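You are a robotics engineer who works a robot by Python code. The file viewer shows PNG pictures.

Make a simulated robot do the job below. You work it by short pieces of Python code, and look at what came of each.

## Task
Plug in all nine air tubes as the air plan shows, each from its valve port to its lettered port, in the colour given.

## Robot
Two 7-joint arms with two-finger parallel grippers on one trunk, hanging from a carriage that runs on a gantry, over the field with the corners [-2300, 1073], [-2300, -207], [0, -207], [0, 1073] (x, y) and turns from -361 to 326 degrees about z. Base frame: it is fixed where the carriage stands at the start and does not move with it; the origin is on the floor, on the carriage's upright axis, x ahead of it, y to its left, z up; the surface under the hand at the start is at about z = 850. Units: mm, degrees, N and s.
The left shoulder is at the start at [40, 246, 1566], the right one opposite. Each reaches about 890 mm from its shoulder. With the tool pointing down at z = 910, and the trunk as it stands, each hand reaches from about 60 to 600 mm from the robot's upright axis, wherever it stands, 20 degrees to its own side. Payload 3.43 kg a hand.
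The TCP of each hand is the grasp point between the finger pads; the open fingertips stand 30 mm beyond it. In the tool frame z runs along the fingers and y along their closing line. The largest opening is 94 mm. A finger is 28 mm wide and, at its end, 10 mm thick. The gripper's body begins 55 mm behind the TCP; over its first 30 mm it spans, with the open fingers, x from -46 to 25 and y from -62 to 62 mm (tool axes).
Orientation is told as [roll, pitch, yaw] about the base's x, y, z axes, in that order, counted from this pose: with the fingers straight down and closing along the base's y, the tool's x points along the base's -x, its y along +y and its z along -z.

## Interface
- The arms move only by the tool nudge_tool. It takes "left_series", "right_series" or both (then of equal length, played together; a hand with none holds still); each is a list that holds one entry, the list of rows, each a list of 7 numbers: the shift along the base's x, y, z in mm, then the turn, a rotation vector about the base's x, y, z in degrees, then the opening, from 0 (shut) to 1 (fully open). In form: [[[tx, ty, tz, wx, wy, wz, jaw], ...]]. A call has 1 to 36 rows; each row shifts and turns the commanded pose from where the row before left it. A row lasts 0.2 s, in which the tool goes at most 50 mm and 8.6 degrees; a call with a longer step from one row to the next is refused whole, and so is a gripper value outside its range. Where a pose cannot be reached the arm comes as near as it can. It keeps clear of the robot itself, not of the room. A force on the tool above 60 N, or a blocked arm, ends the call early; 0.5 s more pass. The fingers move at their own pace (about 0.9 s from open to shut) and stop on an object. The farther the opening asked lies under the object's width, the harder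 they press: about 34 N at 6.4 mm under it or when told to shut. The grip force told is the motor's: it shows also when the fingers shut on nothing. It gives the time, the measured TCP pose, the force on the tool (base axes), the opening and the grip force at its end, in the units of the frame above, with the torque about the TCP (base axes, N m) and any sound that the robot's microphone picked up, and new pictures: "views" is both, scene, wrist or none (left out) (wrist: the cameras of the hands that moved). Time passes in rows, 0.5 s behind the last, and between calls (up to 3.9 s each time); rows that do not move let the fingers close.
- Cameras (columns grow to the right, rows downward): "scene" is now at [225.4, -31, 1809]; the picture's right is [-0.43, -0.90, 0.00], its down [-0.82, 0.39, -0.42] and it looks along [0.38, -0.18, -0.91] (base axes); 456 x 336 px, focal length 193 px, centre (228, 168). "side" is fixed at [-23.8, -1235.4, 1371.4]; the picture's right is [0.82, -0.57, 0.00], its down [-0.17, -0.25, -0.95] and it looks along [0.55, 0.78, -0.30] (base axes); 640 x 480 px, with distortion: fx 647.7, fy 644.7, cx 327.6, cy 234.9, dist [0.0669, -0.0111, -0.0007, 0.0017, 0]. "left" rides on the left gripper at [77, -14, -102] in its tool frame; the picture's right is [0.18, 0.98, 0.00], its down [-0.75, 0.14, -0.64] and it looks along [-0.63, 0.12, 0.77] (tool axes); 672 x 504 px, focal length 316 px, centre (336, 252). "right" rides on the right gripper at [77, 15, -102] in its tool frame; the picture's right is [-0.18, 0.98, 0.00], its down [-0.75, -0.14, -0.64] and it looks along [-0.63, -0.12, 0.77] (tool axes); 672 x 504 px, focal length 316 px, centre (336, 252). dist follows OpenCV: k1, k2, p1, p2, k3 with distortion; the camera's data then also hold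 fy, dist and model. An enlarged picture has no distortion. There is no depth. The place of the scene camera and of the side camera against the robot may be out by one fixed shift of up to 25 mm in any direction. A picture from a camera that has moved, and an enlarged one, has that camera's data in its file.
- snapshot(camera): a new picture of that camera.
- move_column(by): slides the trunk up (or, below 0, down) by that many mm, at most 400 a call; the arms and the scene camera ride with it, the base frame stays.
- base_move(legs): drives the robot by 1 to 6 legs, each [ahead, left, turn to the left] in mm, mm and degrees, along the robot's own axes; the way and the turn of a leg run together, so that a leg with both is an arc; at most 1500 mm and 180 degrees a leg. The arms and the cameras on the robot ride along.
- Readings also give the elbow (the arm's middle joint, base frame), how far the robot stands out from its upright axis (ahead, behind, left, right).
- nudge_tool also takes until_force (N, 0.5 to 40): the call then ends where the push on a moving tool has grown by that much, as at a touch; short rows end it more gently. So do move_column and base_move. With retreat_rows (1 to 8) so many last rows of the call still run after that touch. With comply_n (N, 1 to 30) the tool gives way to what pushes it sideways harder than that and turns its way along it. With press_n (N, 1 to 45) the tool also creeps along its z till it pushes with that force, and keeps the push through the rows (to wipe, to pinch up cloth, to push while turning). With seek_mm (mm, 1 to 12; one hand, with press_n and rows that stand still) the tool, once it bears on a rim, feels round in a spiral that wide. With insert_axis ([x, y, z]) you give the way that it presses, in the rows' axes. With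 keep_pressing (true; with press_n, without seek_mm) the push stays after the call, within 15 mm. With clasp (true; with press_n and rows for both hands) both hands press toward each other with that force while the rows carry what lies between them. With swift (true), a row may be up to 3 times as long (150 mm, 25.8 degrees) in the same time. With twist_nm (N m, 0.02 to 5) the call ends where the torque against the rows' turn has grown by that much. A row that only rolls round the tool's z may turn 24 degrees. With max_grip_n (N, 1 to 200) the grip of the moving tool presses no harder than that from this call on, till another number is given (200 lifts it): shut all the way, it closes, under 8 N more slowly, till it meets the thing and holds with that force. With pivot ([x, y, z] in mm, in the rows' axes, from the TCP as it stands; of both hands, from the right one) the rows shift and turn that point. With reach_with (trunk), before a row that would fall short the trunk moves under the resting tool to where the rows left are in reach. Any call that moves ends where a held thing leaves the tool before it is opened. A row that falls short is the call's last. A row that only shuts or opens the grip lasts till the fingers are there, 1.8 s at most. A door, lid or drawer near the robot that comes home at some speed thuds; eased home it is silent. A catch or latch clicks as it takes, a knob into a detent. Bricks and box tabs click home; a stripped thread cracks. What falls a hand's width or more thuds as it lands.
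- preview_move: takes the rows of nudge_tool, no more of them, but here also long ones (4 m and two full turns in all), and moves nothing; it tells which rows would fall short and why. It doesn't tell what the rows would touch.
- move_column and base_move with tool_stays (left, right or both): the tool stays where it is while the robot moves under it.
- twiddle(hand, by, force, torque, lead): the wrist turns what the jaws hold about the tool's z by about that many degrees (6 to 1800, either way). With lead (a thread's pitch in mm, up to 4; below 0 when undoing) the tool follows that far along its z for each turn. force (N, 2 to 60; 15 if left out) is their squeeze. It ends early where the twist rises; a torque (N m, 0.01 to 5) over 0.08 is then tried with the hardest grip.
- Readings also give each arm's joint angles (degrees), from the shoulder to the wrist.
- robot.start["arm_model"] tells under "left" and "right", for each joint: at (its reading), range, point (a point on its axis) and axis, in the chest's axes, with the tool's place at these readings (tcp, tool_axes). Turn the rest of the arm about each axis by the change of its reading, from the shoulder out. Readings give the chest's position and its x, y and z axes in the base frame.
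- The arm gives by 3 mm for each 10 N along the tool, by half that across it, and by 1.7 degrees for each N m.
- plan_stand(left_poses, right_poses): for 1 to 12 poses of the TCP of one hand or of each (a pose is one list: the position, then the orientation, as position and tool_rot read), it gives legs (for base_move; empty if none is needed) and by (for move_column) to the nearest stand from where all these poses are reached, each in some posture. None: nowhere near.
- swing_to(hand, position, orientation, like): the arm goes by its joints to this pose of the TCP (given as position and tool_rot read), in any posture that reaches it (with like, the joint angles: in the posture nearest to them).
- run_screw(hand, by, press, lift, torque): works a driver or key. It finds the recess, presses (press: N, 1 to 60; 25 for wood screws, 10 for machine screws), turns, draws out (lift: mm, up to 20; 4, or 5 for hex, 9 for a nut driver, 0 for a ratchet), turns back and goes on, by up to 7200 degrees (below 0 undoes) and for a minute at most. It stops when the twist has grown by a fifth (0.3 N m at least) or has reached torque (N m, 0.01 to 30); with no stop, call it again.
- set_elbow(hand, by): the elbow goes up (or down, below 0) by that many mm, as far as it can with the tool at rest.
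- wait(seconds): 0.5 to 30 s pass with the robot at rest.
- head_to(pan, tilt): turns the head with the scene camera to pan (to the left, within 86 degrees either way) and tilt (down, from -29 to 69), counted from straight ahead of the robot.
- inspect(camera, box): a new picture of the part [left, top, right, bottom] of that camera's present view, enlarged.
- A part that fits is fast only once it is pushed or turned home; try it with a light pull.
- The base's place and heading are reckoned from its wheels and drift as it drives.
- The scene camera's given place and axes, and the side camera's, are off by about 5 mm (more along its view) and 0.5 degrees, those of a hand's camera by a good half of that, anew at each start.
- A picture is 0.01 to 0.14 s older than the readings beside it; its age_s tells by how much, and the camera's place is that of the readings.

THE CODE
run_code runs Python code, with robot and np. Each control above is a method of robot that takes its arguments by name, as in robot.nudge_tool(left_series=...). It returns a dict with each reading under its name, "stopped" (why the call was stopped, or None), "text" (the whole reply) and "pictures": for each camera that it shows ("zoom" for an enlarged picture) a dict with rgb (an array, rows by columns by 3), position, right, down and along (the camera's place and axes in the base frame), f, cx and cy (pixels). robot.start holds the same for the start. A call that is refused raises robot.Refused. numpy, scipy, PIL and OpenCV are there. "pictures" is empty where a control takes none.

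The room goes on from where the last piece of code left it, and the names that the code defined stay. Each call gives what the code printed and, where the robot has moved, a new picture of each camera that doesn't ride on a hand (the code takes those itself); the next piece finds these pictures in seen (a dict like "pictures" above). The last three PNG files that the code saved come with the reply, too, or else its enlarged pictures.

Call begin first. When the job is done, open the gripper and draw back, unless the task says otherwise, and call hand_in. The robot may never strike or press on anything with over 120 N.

Request:
begin()

```text
The code runs in /workdir/runs/start0.
time_s: 0.0
left_position: [649.6, 137.1, 1251.4]
left_tool_rot: [0.1, 0.0, 0.0]
left_contact_force: [-0.4, 0.3, 0.1]
left_wrist_torque: [0.0, 0.02, 0.0]
left_grip_width: 94.1
left_finger_force: 0.1
left_joint angles: [46.4, -9.0, -0.1, 61.4, -18.9, -109.1, 24.5]
left_elbow: [305.5, 193.6, 1360.7]
right_position: [516.0, -324.1, 1244.3]
right_tool_rot: [0.0, 0.0, -0.1]
right_contact_force: [-0.2, -0.5, -0.5]
right_wrist_torque: [-0.01, 0.0, -0.01]
right_grip_width: 94.0
right_finger_force: 0.0
right_joint angles: [85.6, 49.5, -93.0, 89.4, -83.6, -2.8, 129.8]
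right_elbow: [283.7, -484.7, 1546.5]
trunk travel left (down, up): [-719.0, 62.0]
robot x, y, heading: [0.2, 2.1, 0.0]
stands out: [700.0, 94.0, 312.0, 556.0]
chest position: [-0.7, -0.1, 1565.5]
chest axes: [[1.0, 0.0, 0.0], [0.0, 1.0, 0.0], [0.0, 0.0, 1.0]]
head pan, tilt: [-25.4, 65.2]
at 0 s; pictures: scene, side
```

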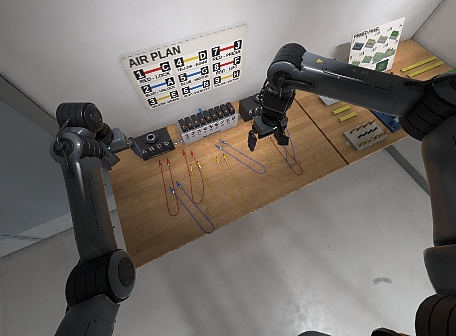

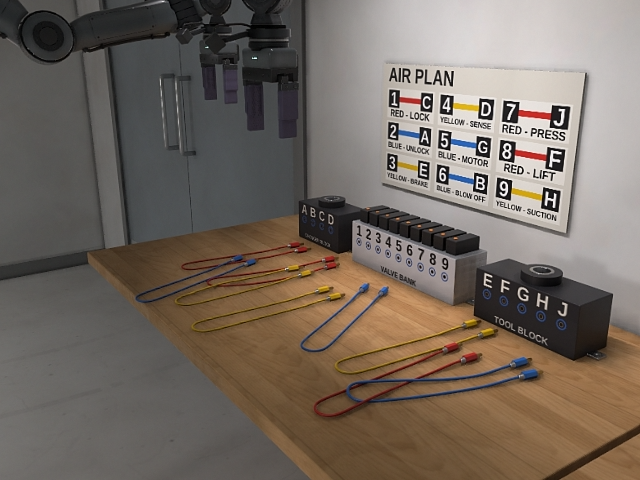

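```python
from PIL import Image
import json
print(robot.start.keys())
print(json.dumps(robot.start['arm_model'],default=str))
def save(p,name):
    Image.fromarray(np.asarray(p['rgb']).astype(np.uint8)).save(name)
r=robot.inspect(camera='side',box=[370,50,600,240]); save(r['pictures']['zoom'],'a.png')
print(r['text']); print({k:v for k,v in r['pictures']['zoom'].items() if k!='rgb'})
r=robot.inspect(camera='side',box=[280,180,630,400]); save(r['pictures']['zoom'],'b.png')
r=robot.inspect(camera='side',box=[120,220,400,430]); save(r['pictures']['zoom'],'c.png')
```

```text
dict_keys(['stopped', 'text', 'time_s', 'left_position', 'left_tool_rot', 'left_contact_force', 'left_wrist_torque', 'left_grip_width', 'left_finger_force', 'left_joint angles', 'left_elbow', 'right_position', 'right_tool_rot', 'right_contact_force', 'right_wrist_torque', 'right_grip_width', 'right_finger_force', 'right_joint angles', 'right_elbow', 'trunk travel left (down, up)', 'robot x, y, heading', 'stands out', 'chest position', 'chest axes', 'head pan, tilt', 'pictures', 'arm_model'])
{"left": {"at": [46.4, -8.95, -0.09, 61.37, -18.94, -109.08, 24.54], "range": [[-66.0, 170.0], [-23.0, 147.0], [-147.0, 147.0], [2.0, 144.0], [-84.0, 84.0], [-115.0, 115.0], [-172.0, 172.0]], "point": [[40.0, 173.2, 0.0], [40.0, 246.2, 0.0], [112.7, 230.4, -69.2], [303.9, 193.4, -208.2], [581.5, 167.7, -150.2], [648.7, 137.0, -124.6], [648.7, 137.0, -179.6]], "axis": [[0.0, -1.0, 0.0], [0.6897, 0.0, 0.7241], [-0.7153, 0.1556, 0.6813], [-0.1137, -0.9878, 0.1062], [-0.2974, 0.1358, 0.945], [-0.4152, -0.9097, 0.0001], [-0.0001, 0.0001, 1.0]], "slides": [false, false, false, false, false, false, false], "tcp": [648.7, 137.0, -314.6], "tool_axes": [[-1.0, 0.0, -0.0001], [0.0, 1.0, -0.0001], [0.0001, -0.0001, -1.0]]}, "right":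 {"at": [85.58, 49.54, -92.98, 89.39, -83.65, -2.79, 129.83], "range": [[-66.0, 170.0], [-23.0, 147.0], [-147.0, 147.0], [2.0, 144.0], [-84.0, 84.0], [-115.0, 115.0], [-172.0, 172.0]], "point": [[40.0, -173.2, 0.0], [40.0, -246.2, 0.0], [105.8, -323.5, -5.1], [282.8, -483.7, -20.4], [518.0, -326.5, -53.3], [515.5, -323.6, -131.4], [515.5, -323.6, -186.4]], "axis": [[0.0, -1.0, 0.0], [-0.0771, 0.0, -0.997], [0.647, -0.7608, -0.0501], [0.1165, 0.0338, 0.9926], [0.639, -0.7676, -0.0489], [0.7685, 0.6398, -0.0005], [-0.0005, -0.0002, -1.0]], "slides": [false, false, false, false, false, false, false], "tcp": [515.4, -323.7, -321.4], "tool_axes": [[-1.0, 0.0008, 0.0005], [0.0008, 1.0, -0.0002], [-0.0005, -0.0002, -1.0]]}}
2.53 times; it has an f, cx and cy of its own
{'position': array([  -23.8, -1235.4,  1371.4]), 'right': array([ 0.8209, -0.5711,  0.    ]), 'down': array([-0.1706, -0.2452, -0.9543]), 'along': array([ 0.545 ,  0.7834, -0.2987]), 'f': 1639.0, 'cx': -73.4, 'cy': 466.9, 'age_s': 0.096}
at 0 s; pictures: a.png, b.png, c.png
```

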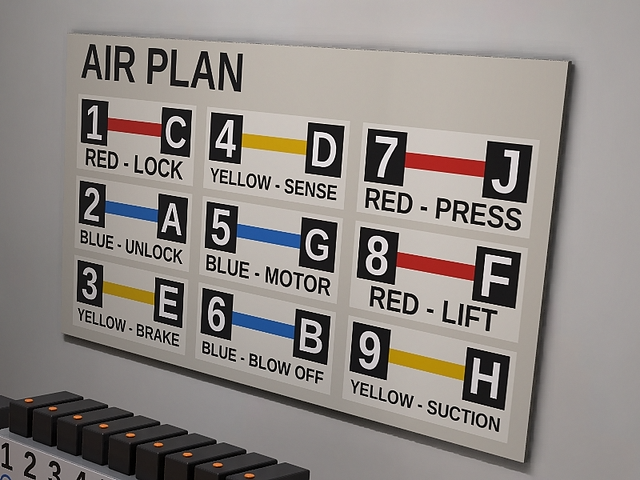

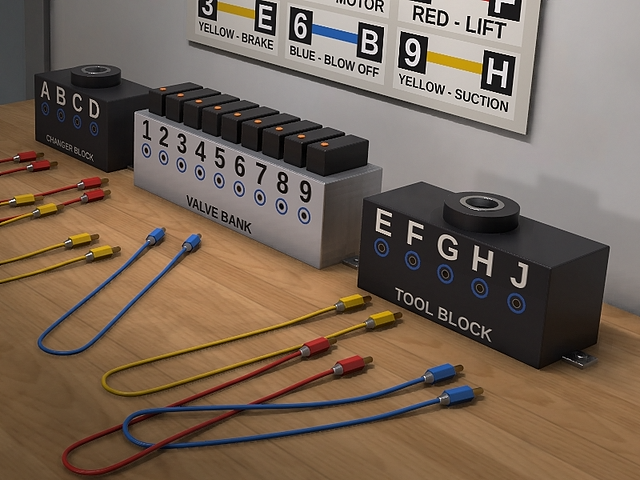

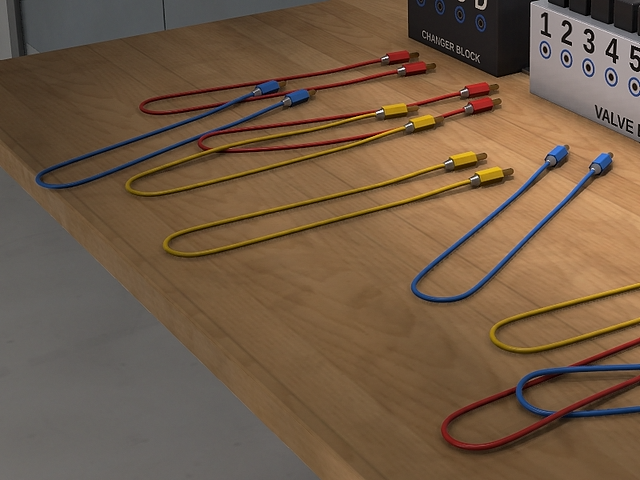

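```python
def cam(p): return {k:v for k,v in p.items() if k!='rgb'}
L=robot.snapshot(camera='left')['pictures']['left']; save(L,'a.png'); print(cam(L))
R=robot.snapshot(camera='right')['pictures']['right']; save(R,'b.png'); print(cam(R))
r=robot.inspect(camera='scene',box=[110,70,330,240]); save(r['pictures']['zoom'],'c.png'); print(cam(r['pictures']['zoom']))
print(cam(robot.start['pictures']['side']))
```

```text
{'position': array([ 570.1,  122.8, 1353.3]), 'right': array([-0.1841,  0.9829, -0.    ]), 'down': array([0.7545, 0.1414, 0.6409]), 'along': array([ 0.6299,  0.1179, -0.7677]), 'f': 315.8, 'cx': 336.0, 'cy': 252.0, 'age_s': 0.028}
{'position': array([ 438.9, -307.5, 1346. ]), 'right': array([1.851e-01, 9.828e-01, 3.000e-04]), 'down': array([ 0.7539, -0.1422,  0.6414]), 'along': array([ 0.6303, -0.1185, -0.7672]), 'f': 315.8, 'cx': 336.0, 'cy': 252.0, 'age_s': 0.033}
{'position': array([ 225.4,  -31. , 1809. ]), 'right': array([-0.4284, -0.9036,  0.    ]), 'down': array([-0.82  ,  0.3888, -0.42  ]), 'along': array([ 0.3795, -0.1799, -0.9075]), 'f': 381.4, 'cx': 243.8, 'cy': 193.7, 'age_s': 0.048}
{'position': array([  -23.8, -1235.4,  1371.4]), 'right': array([ 0.8209, -0.5711,  0.    ]), 'down': array([-0.1706, -0.2452, -0.9543]), 'along': array([ 0.545 ,  0.7834, -0.2987]), 'f': 647.7, 'cx': 327.6, 'cy': 234.9, 'fy': 644.7, 'dist': array([ 0.0669, -0.0111, -0.0007,  0.0017,  0.    ]), 'model': 'radial', 'age_s': 0.096}
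at 0 s; pictures: a.png, b.png, c.png
```

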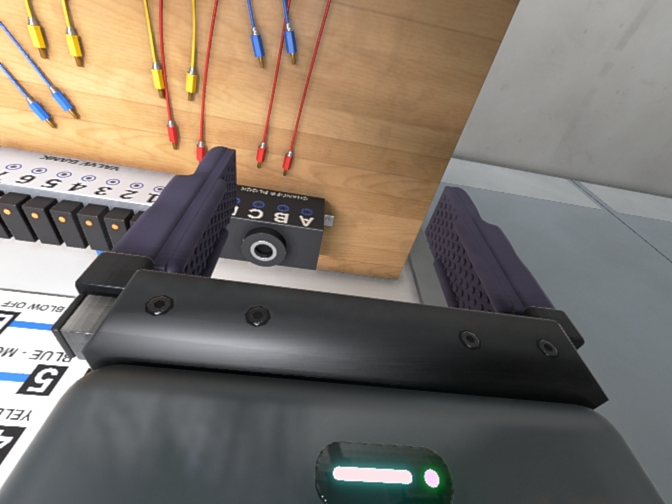

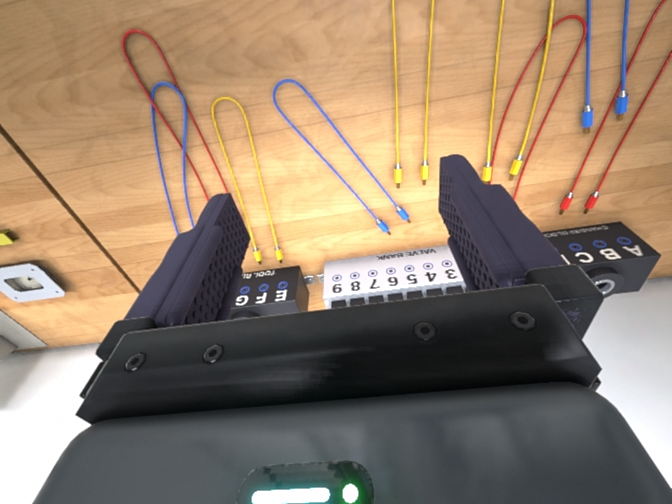

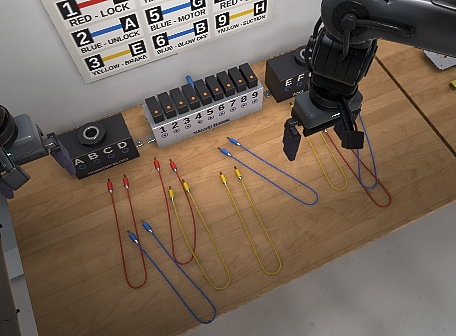

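```python
import cv2
from scipy.spatial.transform import Rotation as Rot
np.set_printoptions(precision=1,suppress=True,linewidth=150)
def ray(p,u,v):
    if 'dist' in p:
        K=np.array([[p['f'],0,p['cx']],[0,p.get('fy',p['f']),p['cy']],[0,0,1]])
        x,y=cv2.undistortPoints(np.array([[[u,v]]],float),K,np.array(p['dist']))[0,0]
    else:
        x=(u-p['cx'])/p['f']; y=(v-p['cy'])/p['f']
    d=np.array(p['along'])+x*np.array(p['right'])+y*np.array(p['down'])
    return np.array(p['position'],float), d/np.linalg.norm(d)
def onz(p,u,v,z):
    o,d=ray(p,u,v); return o+d*(z-o[2])/d[2]
def onx(p,u,v,x):
    o,d=ray(p,u,v); return o+d*(x-o[0])/d[0]
def proj(p,P):
    q=np.asarray(P,float)-p['position']
    z=q@p['along']; return np.stack([p['cx']+p['f']*(q@p['right'])/z, p['cy']+p['f']*(q@p['down'])/z],-1)
def tri(obs):
    A=np.zeros((3,3));b=np.zeros(3);rs=[]
    for p,u,v in obs:
        o,d=ray(p,u,v); M=np.eye(3)-np.outer(d,d); A+=M; b+=M@o; rs.append((o,M))
    X=np.linalg.solve(A,b)
    return X,[round(float(np.linalg.norm(M@(X-o))),1) for o,M in rs]
S0=robot.start['pictures']['side']
print('9',tri([(S0,446,279),(R,337,277)]))
print('3',tri([(S0,378,250),(R,447,264)]))
print('A',tri([(S0,304,220),(R,624,240),(L,307,213)]))
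print('E',tri([(S0,487,294),(R,283,285)]))
for n,(u,v) in dict(y1=(398,177),y2=(425,172),b1=(383,226),b2=(403,213),r1=(567,202),r2=(592,202),y3=(487,175),y4=(516,168),b3=(587,118),b4=(622,103),y5=(258,256),y6=(279,255)).items():
    print(n,onz(R,u,v,856))
```

```text
9 (array([ 857.9, -383.6,  905.8]), [4.0, 4.0])
3 (array([ 855.4, -176.7,  910.7]), [6.0, 6.0])
A (array([859.2, 128.3, 907.3]), [8.2, 6.4, 2.1])
E (array([ 855.2, -490.6,  911. ]), [3.7, 3.7])
y1 [ 698.7 -249.8  856. ]
y2 [ 698. -205.  856.]
b1 [ 794.9 -283.9  856. ]
b2 [ 772.7 -245.2  856. ]
r1 [803.5  43.9 856. ]
r2 [811.8  87.8 856. ]
y3 [ 722.8 -102.6  856. ]
y4 [718.6 -56.9 856. ]
b3 [654.6  33.4 856. ]
b4 [641.5  76.7 856. ]
y5 [ 822.4 -541.8  856. ]
y6 [ 827.8 -498.8  856. ]
at 0 s; pictures: none, as the robot has not moved
```

```python
import time
for t in (0,15,25,35):
    poses=[[830,128,935,0,-t,0],[830,-630,935,0,-t,0],[810,90,880,0,-t,-10],[820,-690,880,0,-t,0],[640,80,880,0,-t,0],[790,-280,880,0,-t,35],[700,-250,1000,0,-t,0]]
    try:
        r=robot.plan_stand(right_poses=poses); print(t,r['text'])
    except Exception as e: print(t,e)
r=robot.inspect(camera='right',box=[400,130,540,260]); save(r['pictures']['zoom'],'a.png')
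r=robot.inspect(camera='side',box=[180,20,320,150]); save(r['pictures']['zoom'],'b.png')
r=robot.inspect(camera='side',box=[440,300,550,390]); save(r['pictures']['zoom'],'c.png')
```

```text
0 legs: None
by: None
15 legs: None
by: None
25 legs: None
by: None
35 legs: [[0.0, -203.7, 0.0], [0.0, 0.0, 60.0]]
by: -400.0
at 0 s; pictures: scene, side, a.png, b.png, c.png
```

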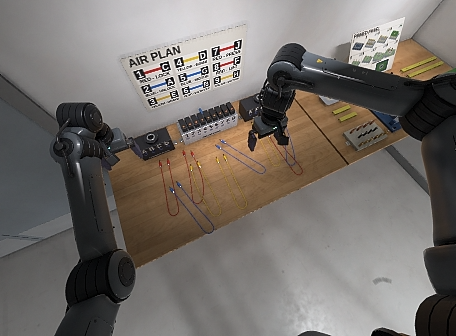

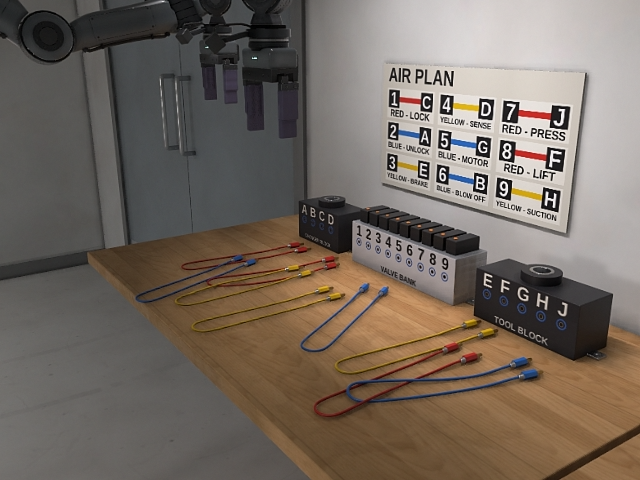

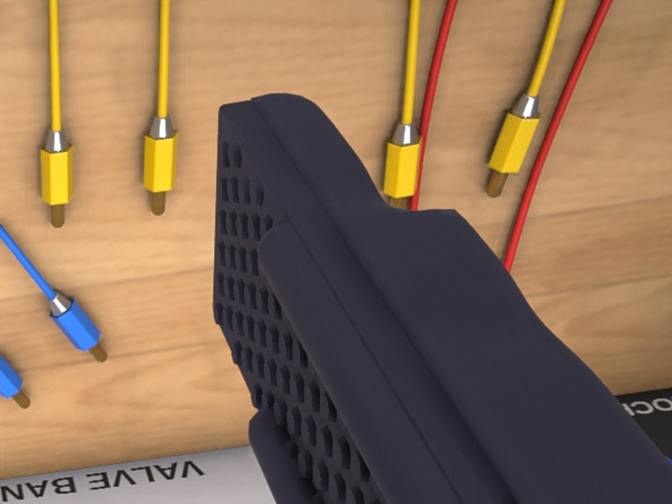

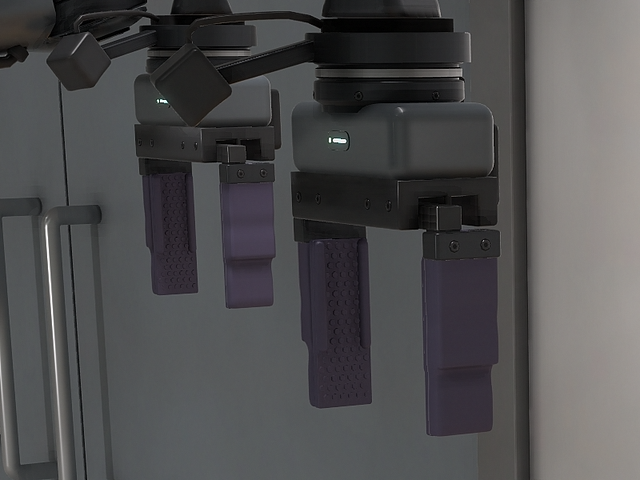

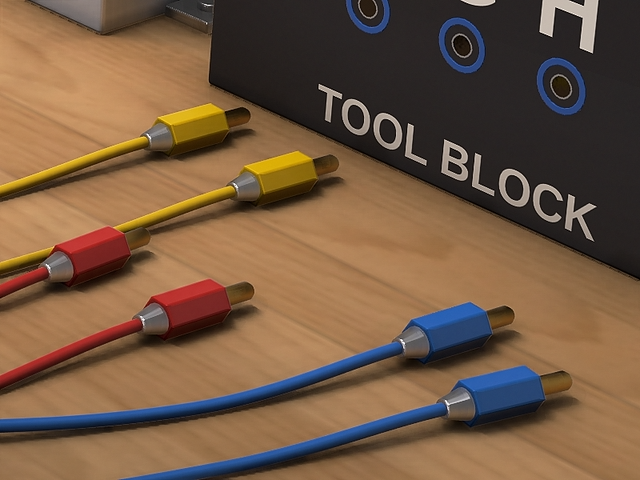

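```python
R0=np.diag([-1.,1,-1])
def rpy2R(rpy): return Rot.from_euler('xyz',rpy,degrees=True).as_matrix()@R0
ST=dict(robot.start)
JAW={'left':1.0,'right':1.0}
def upd(r):
    for k,v in r.items():
        if k not in('pictures',): ST[k]=v
    return r
def pose(h='right'): return np.array(ST[h+'_position'],float), rpy2R(ST[h+'_tool_rot'])
def brief(r,h='right'):
    print('t',r.get('time_s'),'pos',r.get(h+'_position'),'rot',r.get(h+'_tool_rot'),'F',r.get(h+'_contact_force'),'w',r.get(h+'_grip_width'),'gf',r.get(h+'_finger_force'),'elb',r.get(h+'_elbow'),'stopped',r['stopped'])
def mkrows(dp,dw,jaw,step=40,astep=7,nmin=1):
    n=int(max(nmin,np.ceil(np.linalg.norm(dp)/step),np.ceil(np.linalg.norm(dw)/astep)))
    return [[*(np.array(dp,float)/n).tolist(),*(np.array(dw,float)/n).tolist(),float(jaw)] for _ in range(n)]
def rows_to(P,rpy=None,h='right',jaw=None,step=40,astep=7,nmin=1):
    p,Rm=pose(h)
    dw=np.zeros(3) if rpy is None else Rot.from_matrix(rpy2R(rpy)@Rm.T).as_rotvec(degrees=True)
    return mkrows(np.array(P,float)-p,dw,JAW[h] if jaw is None else jaw,step,astep,nmin)
def nudge(rows,h='right',quiet=False,**kw):
    r=None
    for i in range(0,len(rows),36):
        r=upd(robot.nudge_tool(**{h+'_series':[rows[i:i+36]]},**kw))
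        JAW[h]=rows[i:i+36][-1][6]
        if r['stopped']: break
    if not quiet: brief(r,h)
    return r
def goto(P,rpy=None,h='right',jaw=None,step=40,astep=7,quiet=False,nmin=1,**kw):
    return nudge(rows_to(P,rpy,h,jaw,step,astep,nmin),h,quiet,**kw)
print(robot.preview_move(left_series=[rows_to([450,300,1380],None,'left')])['text'])
print(robot.preview_move(right_series=[rows_to([480,-380,1370],[0,-15,-20],'right')])['text'])
```

```text
left hand would fall short: row 1, 2, 3, 4, 5, 6, 7, 8 (row 1: the arm would meet the robot's body; short by 9.0 mm and 0.0 degrees; another posture of the arm reaches the last pose; with reach_with the robot looks for a place from which the rows are in reach)
every row is in reach
at 0 s; pictures: scene, side
```

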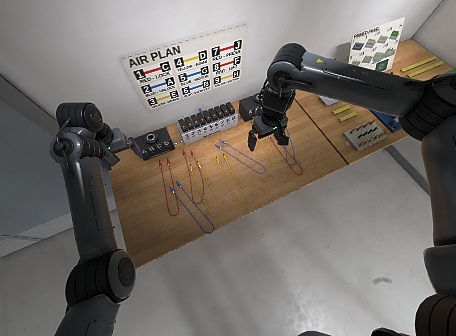

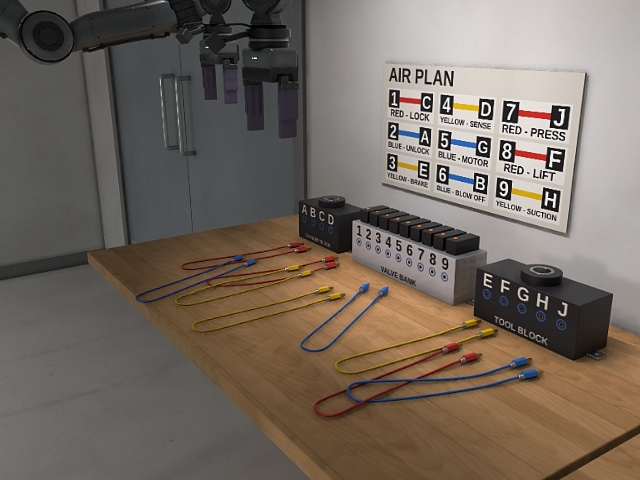

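```python
try:
    r=upd(robot.swing_to(hand='left',position=[480,380,1290],orientation=[0,0,0])); print(r['text'])
except robot.Refused as e: print('refused',e)
r=goto([480,-380,1370],[0,-15,-20])
print(r['text'])
```

```text
time_s: 4.2
left_position: [479.9, 380.4, 1289.1]
left_tool_rot: [0.2, 0.0, 0.0]
left_contact_force: [0.3, -0.3, 0.5]
left_wrist_torque: [-0.05, -0.03, 0.03]
left_grip_width: 94.1
left_finger_force: 0.0
left_joint angles: [113.2, 56.6, -124.7, 100.2, -73.1, 9.6, 131.3]
left_elbow: [237.2, 515.8, 1633.2]
right_position: [516.1, -324.2, 1244.2]
right_tool_rot: [0.0, 0.0, -0.2]
right_contact_force: [-0.3, 0.1, -0.3]
right_wrist_torque: [0.0, 0.04, 0.01]
right_grip_width: 94.0
right_finger_force: 0.1
right_joint angles: [84.9, 49.5, -92.1, 89.2, -84.0, -3.2, 129.6]
right_elbow: [282.6, -486.4, 1544.8]
trunk travel left (down, up): [-719.0, 62.0]
robot x, y, heading: [0.2, 2.1, 0.0]
stands out: [575.0, 94.0, 596.0, 555.0]
chest position: [-0.0, -1.2, 1567.0]
chest axes: [[1.0, 0.0, 0.0001], [0.0, 1.0, -0.0001], [-0.0001, 0.0001, 1.0]]
head pan, tilt: [-25.4, 65.2]
t 5.4 pos [479.9, -378.2, 1368.5] rot [0.0, -15.0, -19.8] F [-0.6, -0.2, 0.6] w 94.0 gf 0.2 elb [199.6, -539.5, 1630.7] stopped None
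time_s: 5.4
left_position: [480.0, 381.0, 1289.7]
left_tool_rot: [0.2, -0.1, 0.0]
left_contact_force: [-0.1, 0.2, -0.3]
left_wrist_torque: [0.03, -0.02, 0.01]
left_grip_width: 94.1
left_finger_force: 0.1
left_joint angles: [114.0, 56.4, -125.4, 100.4, -72.9, 9.9, 131.4]
left_elbow: [238.3, 514.6, 1635.4]
right_position: [479.9, -378.2, 1368.5]
right_tool_rot: [0.0, -15.0, -19.8]
right_contact_force: [-0.6, -0.2, 0.6]
right_wrist_torque: [0.02, 0.03, 0.0]
right_grip_width: 94.0
right_finger_force: 0.2
right_joint angles: [116.4, 64.6, -111.2, 112.8, -82.4, -2.4, 156.6]
right_elbow: [199.6, -539.5, 1630.7]
right joints allow a turn about the tool's z of: [10.0, -330.0]
trunk travel left (down, up): [-719.0, 62.0]
robot x, y, heading: [0.2, 2.1, 0.0]
stands out: [534.0, 94.0, 596.0, 617.0]
chest position: [0.0, 0.5, 1566.4]
chest axes: [[1.0, 0.0001, 0.0], [-0.0001, 1.0, 0.0002], [0.0, -0.0002, 1.0]]
head pan, tilt: [-25.4, 65.2]
at 5 s; pictures: scene, side
```

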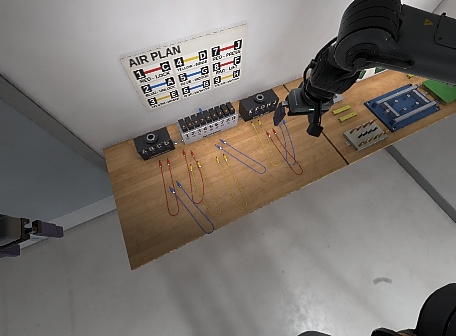

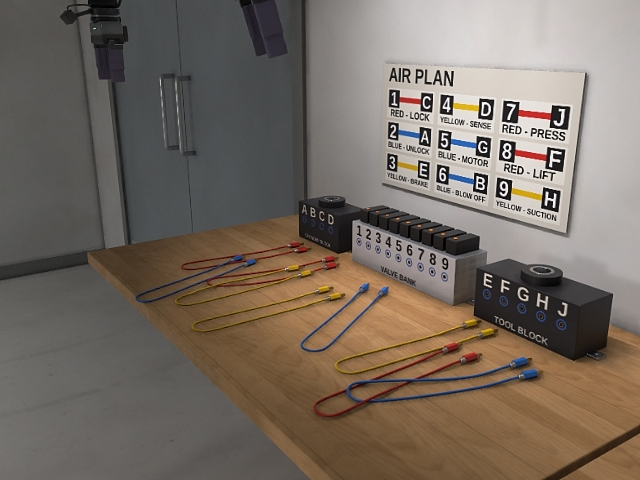

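```python
r=robot.inspect(camera='scene',box=[140,100,320,240]); OV=r['pictures']['zoom']; save(OV,'a.png')
AM=robot.start['arm_model']['right']
q0=np.array(AM['at']); PT=np.array(AM['point']); AX=np.array(AM['axis']); AX=AX/np.linalg.norm(AX,axis=1)[:,None]
RNG=np.array(AM['range'])
def fk(q):
    Rm=np.eye(3); t=np.zeros(3); pts=[]
    for i in range(7):
        pts.append(Rm@PT[i]+t)
        Ri=Rot.from_rotvec(AX[i]*np.radians(q[i]-q0[i])).as_matrix()
        t=Rm@(PT[i]-Ri@PT[i])+t; Rm=Rm@Ri
    return Rm@np.array(AM['tcp'])+t, Rm@np.array(AM['tool_axes']).T, np.array(pts)
p,Rm,pts=fk(ST['right_joint angles']); print(p+ST['chest position'],Rot.from_matrix(Rm@R0).as_euler('xyz',degrees=True),pts[3]+ST['chest position'])
from scipy.optimize import least_squares
def ik(P,rpy,base,qi,w=0.02,qref=None):
    bx,by,hd,cz=base; Rb=Rot.from_euler('z',hd,degrees=True).as_matrix(); c=np.array([bx,by,cz])
    Pc=Rb.T@(np.array(P)-c); Rc=Rb.T@rpy2R(rpy)
    qref=np.array(qi) if qref is None else np.array(qref)
    def f(q):
        p,Rm,_=fk(q); return np.r_[p-Pc,3*Rot.from_matrix(Rm@Rc.T).as_rotvec(degrees=True),w*(q-qref)]
    s=least_squares(f,np.clip(qi,RNG[:,0]+4,RNG[:,1]-4),bounds=(RNG[:,0]+3,RNG[:,1]-3))
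    return s.x,np.linalg.norm(s.fun[:6]),Rb@fk(s.x)[2][3]+c
base=(0,-205,50,1250)
for t in (15,):
  for P,yaw in [([834,-628,935],0),([800,-690,884],-20),([834,-384,935],0),([834,-108,935],0),([834,25,935],0),([834,128,935],0),([640,-250,884],0),([790,-280,884],35),([640,70,884],0),([600,-300,1100],0)]:
    q,e,el=ik(P,[0,-t,yaw],base,[50,50,0,50,0,-80,0]); print(P,q,round(e,1),el)
```

```text
[ 480.2 -378.1 1371.1] [  0.  -14.9 -19.8] [ 198.8 -539.2 1632.6]
[834, -628, 935] [ 19.7  48.8  74.2  52.3  -5.2 -90.5 -25.2] 0.0 [ 473.3 -451.1 1063.9]
[800, -690, 884] [ 11.8  48.   79.5  48.7   3.3 -82.9 -16.7] 0.0 [ 453.1 -471.4 1051.3]
[834, -384, 935] [ 24.2  29.5  48.   76.7   5.8 -99.2 -10. ] 0.0 [ 444.3 -349.3  999.8]
[834, -108, 935] [ 40.6  22.6  13.4  63.3  14.4 -94.8  11.7] 0.0 [ 463.6 -248.5 1034.2]
[834, 25, 935] [ 60.   16.6   1.2  34.1  12.7 -82.8  23. ] 0.0 [ 479.5 -167.7 1114.9]
[834, 128, 935] [ 73.5  11.7  -6.9  10.2   0.  -65.6  41.7] 29.8 [ 474.7 -123.3 1185.5]
[640, -250, 884] [  -2.    11.6   28.   115.2   19.9 -105.8    4.7] 0.0 [ 287.6 -373.3  920.2]
[790, -280, 884] [ 25.6  15.6  51.8  82.7 -10.2 -98.8 -28.9] 0.0 [ 402.1 -287.4  969.9]
[640, 70, 884] [  32.6   11.3  -14.6   77.2   26.5 -100.2   32.1] 0.0 [ 391.2 -213.1  985. ]
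[600, -300, 1100] [   4.9    6.9   44.2  141.     0.1 -112.     5.6] 79.1 [ 294.5 -333.8  919.3]
at 5 s; pictures: a.png
```

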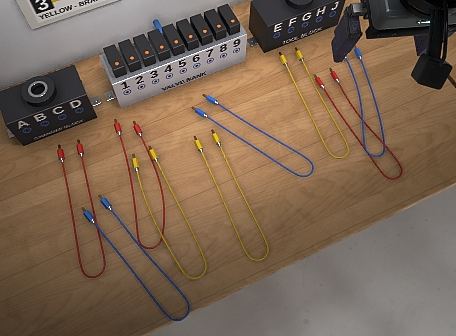

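```python
rng=np.random.default_rng(0)
for base in [(0,-205,50,1330)]:
  for P,yaw in [([834,-628,935],0),([834,-250,935],0),([640,-250,884],0)]:
    sols=[]
    for k in range(40):
        qi=rng.uniform(RNG[:,0],RNG[:,1])
        q,e,el=ik(P,[0,-15,yaw],base,qi,w=0.003)
        if e<1: sols.append((el[2],q,el,np.min(np.r_[q-RNG[:,0],RNG[:,1]-q])))
    sols.sort(key=lambda s:s[0])
    print(P)
    for s in sols: 
        if s[3]>5: print('  ',s[1],s[2],round(s[3]))
for n,pts in dict(R1=[(60,147),(66,200),(82,268),(93,278),(104,268),(92,200),(80,143)],B1=[(85,210),(130,265),(168,315),(182,320),(187,305),(140,240),(101,196)],R2=[(117,121),(133,190),(140,240),(152,248),(164,238),(158,180),(135,122)],Y1=[(134,156),(150,210),(183,270),(197,278),(205,265),(180,205),(151,147)],Y2=[(196,138),(222,200),(246,255),(259,261),(268,250),(240,185),(213,131)],B2=[(194,108),(250,148),(298,175),(311,173),(309,160),(260,128),(205,95)],Y3=[(282,53),(305,105),(330,152),(341,158),(347,148),(322,95),(296,48)],R3=[(316,75),(350,130),(385,174),(397,177),(401,165),(365,115),(332,70)]).items():
    W=np.array([onz(OV,u,v,853) for u,v in pts]); print(n,W[0],W[3],W[-1],np.linalg.norm(np.diff(W,axis=0),axis=1).sum())
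```

```text
[834, -628, 935]
   [ 23.4  47.9  73.7  40.1  16.7 -77.7 -47. ] [ 479.8 -438.6 1145.5] 37
   [ 24.8  48.3  73.5  39.1  21.  -76.9 -51.3] [ 483.3 -436.5 1149.3] 37
   [ 29.2  49.9  73.4  35.2  31.7 -73.8 -62.4] [ 493.7 -432.7 1163.6] 33
   [ 10.4  54.9  73.1  32.6 -36.6 -71.5   6.4] [ 465.4 -491.5 1164.1] 31
   [ 37.1  54.1  75.9  26.3  44.4 -65.2 -77.4] [ 509.6 -435.2 1195.7] 24
   [  8.7  63.8  60.7  19.5 -49.3 -57.8  22.8] [ 478.2 -509.8 1208.7] 18
   [ 44.9  60.8  82.3  14.   51.1 -52.2 -87.3] [ 517.  -455.3 1234.8] 12
   [ 42.8  78.  -80.2  18.4 -49.8  30.8  94.8] [ 509.7 -486.3 1260. ] 16
   [ 42.5  78.6 -80.3  19.5 -49.3  30.7  95.7] [ 508.8 -488.9 1261.9] 18
   [ 42.2  79.1 -80.5  20.7 -48.7  30.7  96.6] [ 507.9 -491.4 1263.7] 19
   [ 42.1  80.  -81.5  22.5 -47.6  30.8  98.2] [ 506.6 -495.  1266.8] 21
   [ 42.4  80.7 -82.9  24.1 -46.4  31.   99.9] [ 505.5 -498.  1269.5] 22
   [ 43.5  81.7 -85.9  26.2 -44.6  31.5 102.3] [ 504.1 -501.7 1273.5] 24
   [ 48.1  83.1 -94.1  29.5 -41.   32.5 106.9] [ 502.5 -506.6 1280.4] 28
   [  63.8   84.6 -116.3   33.9  -34.3   34.3  114.7] [ 501.3 -511.2 1291.1] 31
   [  64.6   84.6 -117.3   34.   -34.    34.4  114.9] [ 501.3 -511.2 1291.5] 30
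[834, -250, 935]
   [ 26.4  23.1  33.9  68.4   5.1 -88.1   5. ] [ 430.4 -306.4 1068.5] 27
   [ 26.5  23.   33.9  68.4   5.4 -88.1   4.8] [ 430.4 -306.3 1068.5] 27
   [ 25.9  24.1  35.9  68.2 -10.2 -88.   18.4] [ 432.4 -314.1 1069.5] 27
   [ 26.   25.9  37.1  66.6 -25.7 -87.3  32.1] [ 438.5 -321.9 1074.3] 28
   [ 26.   26.2  37.2  66.2 -27.9 -87.1  34.1] [ 439.7 -323.2 1075.3] 28
   [ 26.2  26.8  37.3  65.6 -31.3 -86.8  37.3] [ 441.8 -325.2 1077.1] 28
   [ 32.8  21.6  29.9  62.4  45.2 -84.9 -31.8] [ 443.4 -276.2 1084.8] 30
   [ 33.4  21.5  29.9  61.8  47.1 -84.5 -33.8] [ 444.6 -273.8 1086.6] 31
   [ 36.4  20.9  30.9  58.9  55.6 -81.9 -43.1] [ 450.8 -262.  1095.8] 28
   [ 51.   63.9 -51.5  53.2 -68.6 -22.  118.5] [ 532.5 -409.9 1237.4] 15
   [ 52.4  64.3 -54.3  53.5 -68.1 -20.7 119.4] [ 533.4 -409.9 1240.7] 16
   [ 52.9  64.4 -55.3  53.5 -67.9 -20.3 119.7] [ 533.7 -410.  1241.8] 16
   [ 64.9  66.3 -77.6  55.6 -63.6 -11.2 126.6] [ 539.9 -408.2 1266.5] 20
   [ 73.7  66.6 -92.9  57.1 -60.2  -5.8 131.2] [ 543.4 -404.9 1282.6] 24
   [  78.1   66.4 -100.6   57.9  -58.3   -3.2  133.6] [ 545.  -402.6 1290.7] 26
   [  86.1   16.3  114.5   59.3   54.6    1.2 -119.1] [ 510.7 -169.2 1295.3] 29
   [  83.5   65.9 -110.    58.9  -55.7   -0.1  136.7] [ 546.7 -399.  1300.8] 28
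   [  91.9   64.4 -125.1   60.6  -50.9    4.7  142.1] [ 549.2 -391.4 1317.6] 22
   [  97.5   62.5 -136.1   61.9  -46.6    8.2  146.7] [ 550.7 -383.7 1330.5] 11
   [  93.8   20.1  128.2   62.9   43.2   10.6 -131.3] [ 520.5 -184.3 1331.5] 19
   [  98.3   62.2 -137.8   62.2  -45.9    8.7  147.4] [ 550.9 -382.3 1332.5] 9
[640, -250, 884]
   [ -2.3   3.1  35.1 107.1  -0.7 -92.5  16.1] [ 249.8 -347.1  991.9] 22
   [ -2.6   3.5  34.  107.1   3.3 -92.5  13.3] [ 250.5 -349.2  992.1] 22
   [  1.5   1.   44.3 105.8 -33.8 -93.1  39.2] [ 255.6 -326.9  992.3] 22
   [  2.9   0.8  46.6 104.9 -42.6 -93.5  45.5] [ 260.3 -320.8  993.1] 21
   [ -3.2   5.5  29.5 106.7  19.6 -92.7   2. ] [ 256.2 -356.8  993.2] 22
   [ -2.6   9.5  22.4 104.6  45.6 -93.7 -16.4] [ 275.  -365.7  996.8] 21
   [ -1.5  12.6  18.1 102.5  61.5 -94.9 -27.8] [ 291.8 -370.  1000.8] 20
   [  56.5  -17.    85.8  100.6   73.5  -39.5 -112.6] [ 340.7  -74.5 1147.9] 6
   [ -5.6  62.6  -3.7 100.3 -75.1 -41.  142.7] [ 454.  -513.3 1169.8] 9
   [  63.   -16.6   93.8  101.4   68.4  -35.2 -116.1] [ 353.2  -62.5 1176.7] 6
   [ -4.9  64.6  -6.4 100.6 -73.5 -39.5 143.9] [ 459.4 -514.5 1179.5] 11
   [  77.3  -12.9  111.1  103.3   56.4  -26.5 -124.7] [ 387.8  -52.5 1245.1] 10
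   [ 30.3  80.3 -58.  103.  -58.4 -27.8 154.5] [ 502.9 -501.2 1266.4] 18
   [ 33.5  80.6 -61.7 103.1 -57.9 -27.5 154.8] [ 504.2 -500.1 1269.2] 17
   [ 53.7  81.4 -84.7 103.5 -55.1 -25.7 156.8] [ 510.7 -493.3 1284.1] 15
   [  78.9   80.6 -113.2  103.9  -51.6  -23.7  159.3] [ 518.  -483.5 1301.8] 13
   [  93.2   -2.7  130.6  105.3   39.6  -17.8 -136.7] [ 438.8  -76.9 1328.8] 16
   [  97.5    1.5  136.1  105.8   34.   -15.7 -140.7] [ 454.8  -92.9 1351.8] 11
R1 [823.7 103.  853. ] [505.5 130.3 853. ] [813.9  58.  853. ] 655.3979860913295
B1 [652.2  99.1 853. ] [352.7  -1.5 853. ] [668.2  57.  853. ] 653.6879855692999
R2 [832.6 -39.6 853. ] [511.9  -1.4 853. ] [811.7 -77.2 853. ] 659.3120103794078
Y1 [728.8 -43.3 853. ] [414.7 -61.3 853. ] [733.6 -87.  853. ] 654.5375545693239
Y2 [ 710.6 -190.5  853. ] [ 391.5 -191.5  853. ] [ 710.4 -234.1  853. ] 663.5514432850291
B2 [ 787.2 -219.3  853. ] [ 518.3 -388.2  853. ] [ 809.5 -258.5  853. ] 656.1366313104296
Y3 [ 840.8 -488.6  853. ] [ 521.4 -468.9  853. ] [ 839.4 -528.7  853. ] 660.3018471282198
R3 [ 744.7 -532.8  853. ] [ 427.2 -557.6  853. ] [ 740.7 -576.7  853. ] 652.630952922157
at 5 s; pictures: none, as the robot has not moved
```

```python
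r=upd(robot.base_move(legs=[[0,-203,0],[0,0,50]])); print(r['text'])
q,e,el=ik([740,-330,1250],[0,-15,0],(0,-203,50,1566),[26,25,35,70,0,-88,0]); print(q,e,el)
try:
    r=upd(robot.swing_to(hand='right',position=[740,-330,1250],orientation=[0,-15,0],like=q.tolist())); print(r['text'])
except robot.Refused as e: print('refused',e)
```

```text
time_s: 9.1
left_position: [20.1, 408.7, 1291.0]
left_tool_rot: [0.2, -0.1, 49.5]
left_contact_force: [-0.4, 0.7, -0.4]
left_wrist_torque: [-0.03, 0.0, -0.01]
left_grip_width: 94.1
left_finger_force: 0.0
left_joint angles: [114.0, 56.5, -125.4, 100.4, -72.8, 9.9, 131.4]
left_elbow: [-235.5, 310.9, 1636.2]
right_position: [599.1, -81.5, 1369.7]
right_tool_rot: [-0.1, -14.8, 30.0]
right_contact_force: [-0.5, 1.0, 0.0]
right_wrist_torque: [0.0, 0.02, -0.04]
right_grip_width: 94.0
right_finger_force: 0.1
right_joint angles: [116.3, 64.4, -111.2, 112.7, -82.4, -2.3, 156.5]
right_elbow: [538.6, -400.8, 1629.8]
trunk travel left (down, up): [-718.0, 63.0]
robot x, y, heading: [0.9, -206.4, 49.7]
stands out: [534.0, 94.0, 596.0, 616.0]
chest position: [-0.3, -203.6, 1564.6]
chest axes: [[0.6474, 0.7621, 0.0], [-0.7621, 0.6474, 0.0002], [0.0002, -0.0001, 1.0]]
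head pan, tilt: [-25.4, 65.2]
[  14.1   17.2   46.9  100.8    2.5 -107.9   -1.3] 0.004982422439332259 [ 370.5 -333.7 1263.8]
refused it found no way there; nothing moved
at 9 s; pictures: scene, side
```

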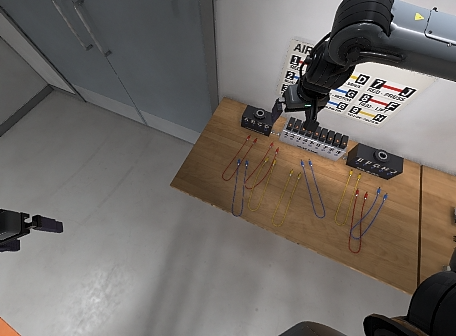

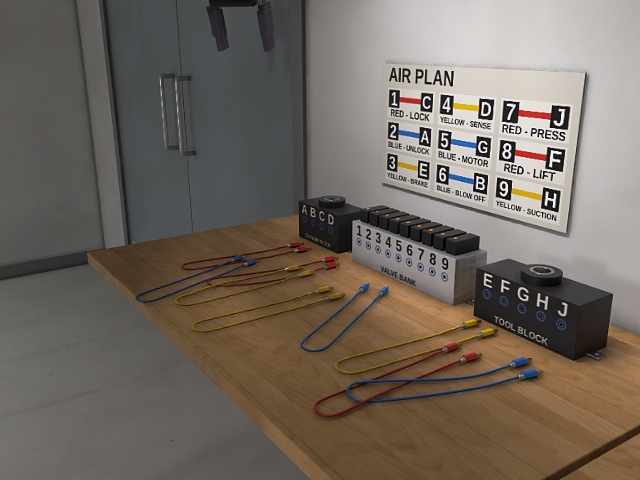

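```python
for P,o in [([790,-300,1170],[0,-15,0]),([800,-250,1250],[0,-35,0]),([780,-200,1200],[0,-30,15])]:
    q,e,el=ik(P,o,(0,-203,50,1566),[26,25,35,70,0,-88,0]); print(q,e,el)
    try:
        r=upd(robot.swing_to(hand='right',position=P,orientation=o,like=q.tolist())); print(r['text']); break
    except robot.Refused as e: print('refused',e)
```

```text
[ 17.6  18.8  42.5  82.2   3.  -92.7   1.5] 0.0030063162647827346 [ 388.1 -324.2 1273.5]
time_s: 15.2
left_position: [20.6, 408.6, 1290.9]
left_tool_rot: [0.3, -0.1, 49.5]
left_contact_force: [0.1, -0.6, -0.4]
left_wrist_torque: [0.02, 0.02, 0.0]
left_grip_width: 94.1
left_finger_force: 0.0
left_joint angles: [114.1, 56.3, -125.7, 100.4, -72.7, 10.0, 131.4]
left_elbow: [-238.9, 309.6, 1634.3]
right_position: [790.3, -299.7, 1170.0]
right_tool_rot: [0.2, -15.0, -0.3]
right_contact_force: [0.0, 0.4, 0.2]
right_wrist_torque: [0.0, 0.01, 0.03]
right_grip_width: 94.0
right_finger_force: 0.0
right_joint angles: [18.0, 18.7, 43.9, 81.9, -5.9, -92.7, 8.8]
right_elbow: [387.0, -322.7, 1270.8]
trunk travel left (down, up): [-718.0, 63.0]
robot x, y, heading: [0.9, -206.4, 49.6]
stands out: [534.0, 94.0, 596.0, 718.0]
chest position: [-0.1, -203.7, 1564.7]
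chest axes: [[0.6477, 0.7619, 0.0001], [-0.7619, 0.6477, -0.0001], [-0.0001, 0.0, 1.0]]
head pan, tilt: [-25.4, 65.2]
at 15 s; pictures: scene, side
```

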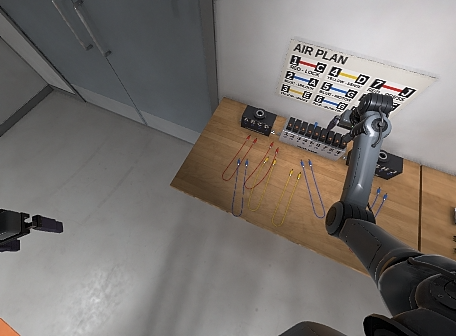

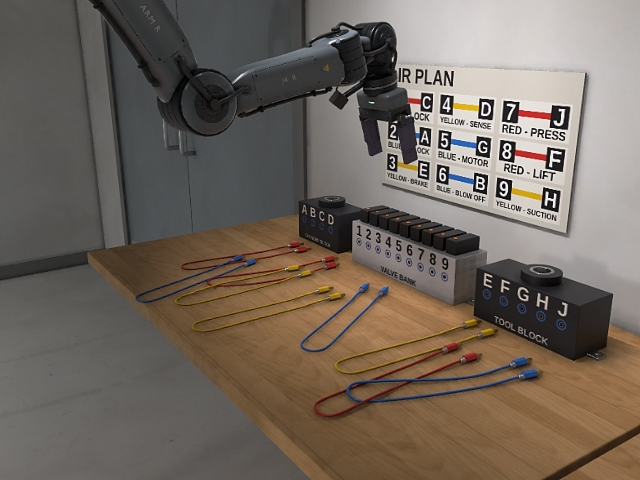

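```python
def snap(c='right'): return robot.snapshot(camera=c)['pictures'][c]
def zoom(box,c='right'): return robot.inspect(camera=c,box=[float(b) for b in box])['pictures']['zoom']
def saver(p,name): Image.fromarray(np.asarray(p['rgb']).astype(np.uint8)[::-1,::-1]).save(name)
goto([760,-300,1170],[0,-15,0])
r=upd(robot.move_column(by=-120)); brief(r)
V1=snap(); save(V1,'a.png')
r=upd(robot.move_column(by=-105)); brief(r); print(r['chest position'])
V2=snap(); save(V2,'b.png')
```

```text
t 16.5 pos [759.2, -301.2, 1172.2] rot [-0.3, -15.2, 0.3] F [0.9, 0.8, -0.5] w 94.0 gf 0.1 elb [361.3, -327.1, 1259.5] stopped None
t 18.5 pos [760.2, -301.2, 1051.9] rot [-0.3, -15.2, 0.3] F [-0.5, 0.0, 0.4] w 94.0 gf 0.0 elb [361.0, -327.6, 1138.1] stopped None
t 20.4 pos [761.7, -301.7, 947.0] rot [-0.3, -15.2, 0.3] F [-0.8, -0.6, 0.3] w 94.0 gf 0.0 elb [362.5, -325.4, 1034.1] stopped None
[-0.3, -202.9, 1340.6]
at 20 s; pictures: scene, side, a.png, b.png
```

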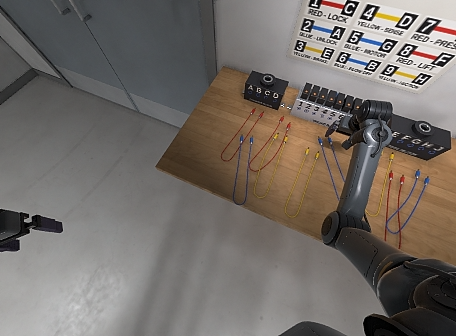

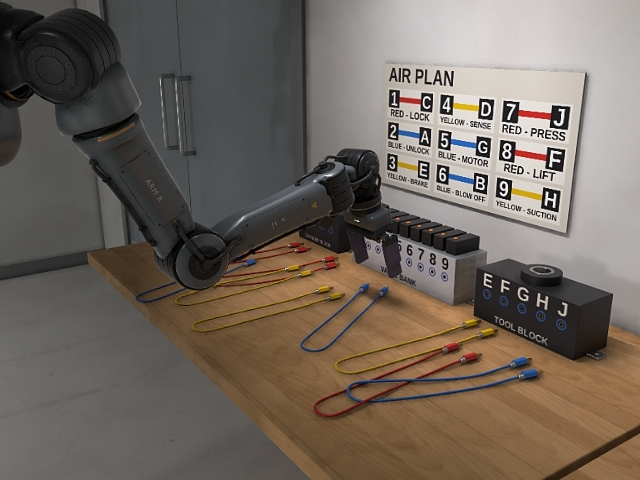

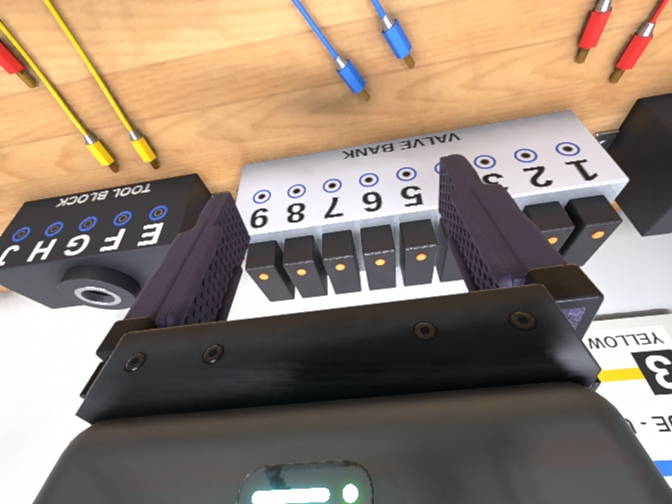

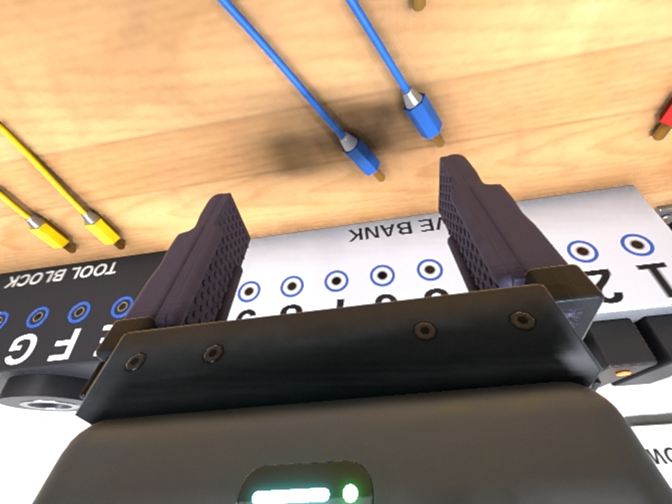

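```python
for n,a,b in [('9',(261,197),(248,291)),('7',(332,185),(336,281)),('5',(406,174),(429,270)),('1',(567,149),(637,244)),('E',(158,213),(122,306)),('G',(88,223),(39,315))]:
    print(n,tri([(V1,*a),(V2,*b)]))
print('top edge',onx(V1,400,216,857),'solenoid',tri([(V1,598,235),(V2,622,373)]))
def rectx(p,C,half=14,res=0.1):
    g=np.arange(-half,half+1e-6,res)
    Y,Z=np.meshgrid(-g,-g)
    P=np.stack([np.full_like(Y,C[0]),C[1]+Y,C[2]+Z],-1)
    uv=proj(p,P).astype(np.float32)-0.5
    return cv2.remap(np.asarray(p['rgb']).astype(np.uint8),uv[...,0],uv[...,1],cv2.INTER_LINEAR),P
def zoom_at(p,P,w=112,c='right'):
    u,v=proj(p,P); h=w*0.75
    W,H=(672,504) if c in('right','left') else (640,480)
    l=np.clip(u-w/2,0,W-w); t=np.clip(v-h/2,0,H-h)
    return zoom([round(l),round(t),round(l)+w,round(t)+h],c)
Z=zoom_at(V2,[857,-315,908]); print(cam(Z)); save(Z,'a.png')
im,_=rectx(Z,[857,-315,908],20); Image.fromarray(im).save('b.png')
Z=zoom_at(V2,[790,-284,857]); save(Z,'c.png')
```

```text
9 (array([ 863.9, -384.8,  907.2]), [0.2, 0.2])
7 (array([ 860.9, -314.8,  909.8]), [0.4, 0.4])
5 (array([ 862.9, -246.8,  909.1]), [0.5, 0.5])
1 (array([ 865.5, -107.9,  907.5]), [0.1, 0.1])
E (array([ 863.4, -492.7,  906.7]), [0.1, 0.1])
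G (array([ 863.4, -571.5,  905.1]), [0.3, 0.3])
top edge [ 857.  -260.2  962.2] solenoid (array([ 884. , -130.7,  987.3]), [15.0, 15.0])
{'position': array([ 659.7, -285.4, 1026.3]), 'right': array([0.2, 1. , 0. ]), 'down': array([ 0.6, -0.1,  0.8]), 'along': array([ 0.8, -0.1, -0.6]), 'f': 1894.9, 'cx': 342.0, 'cy': 108.0, 'age_s': 0.043}
at 20 s; pictures: a.png, b.png, c.png
```

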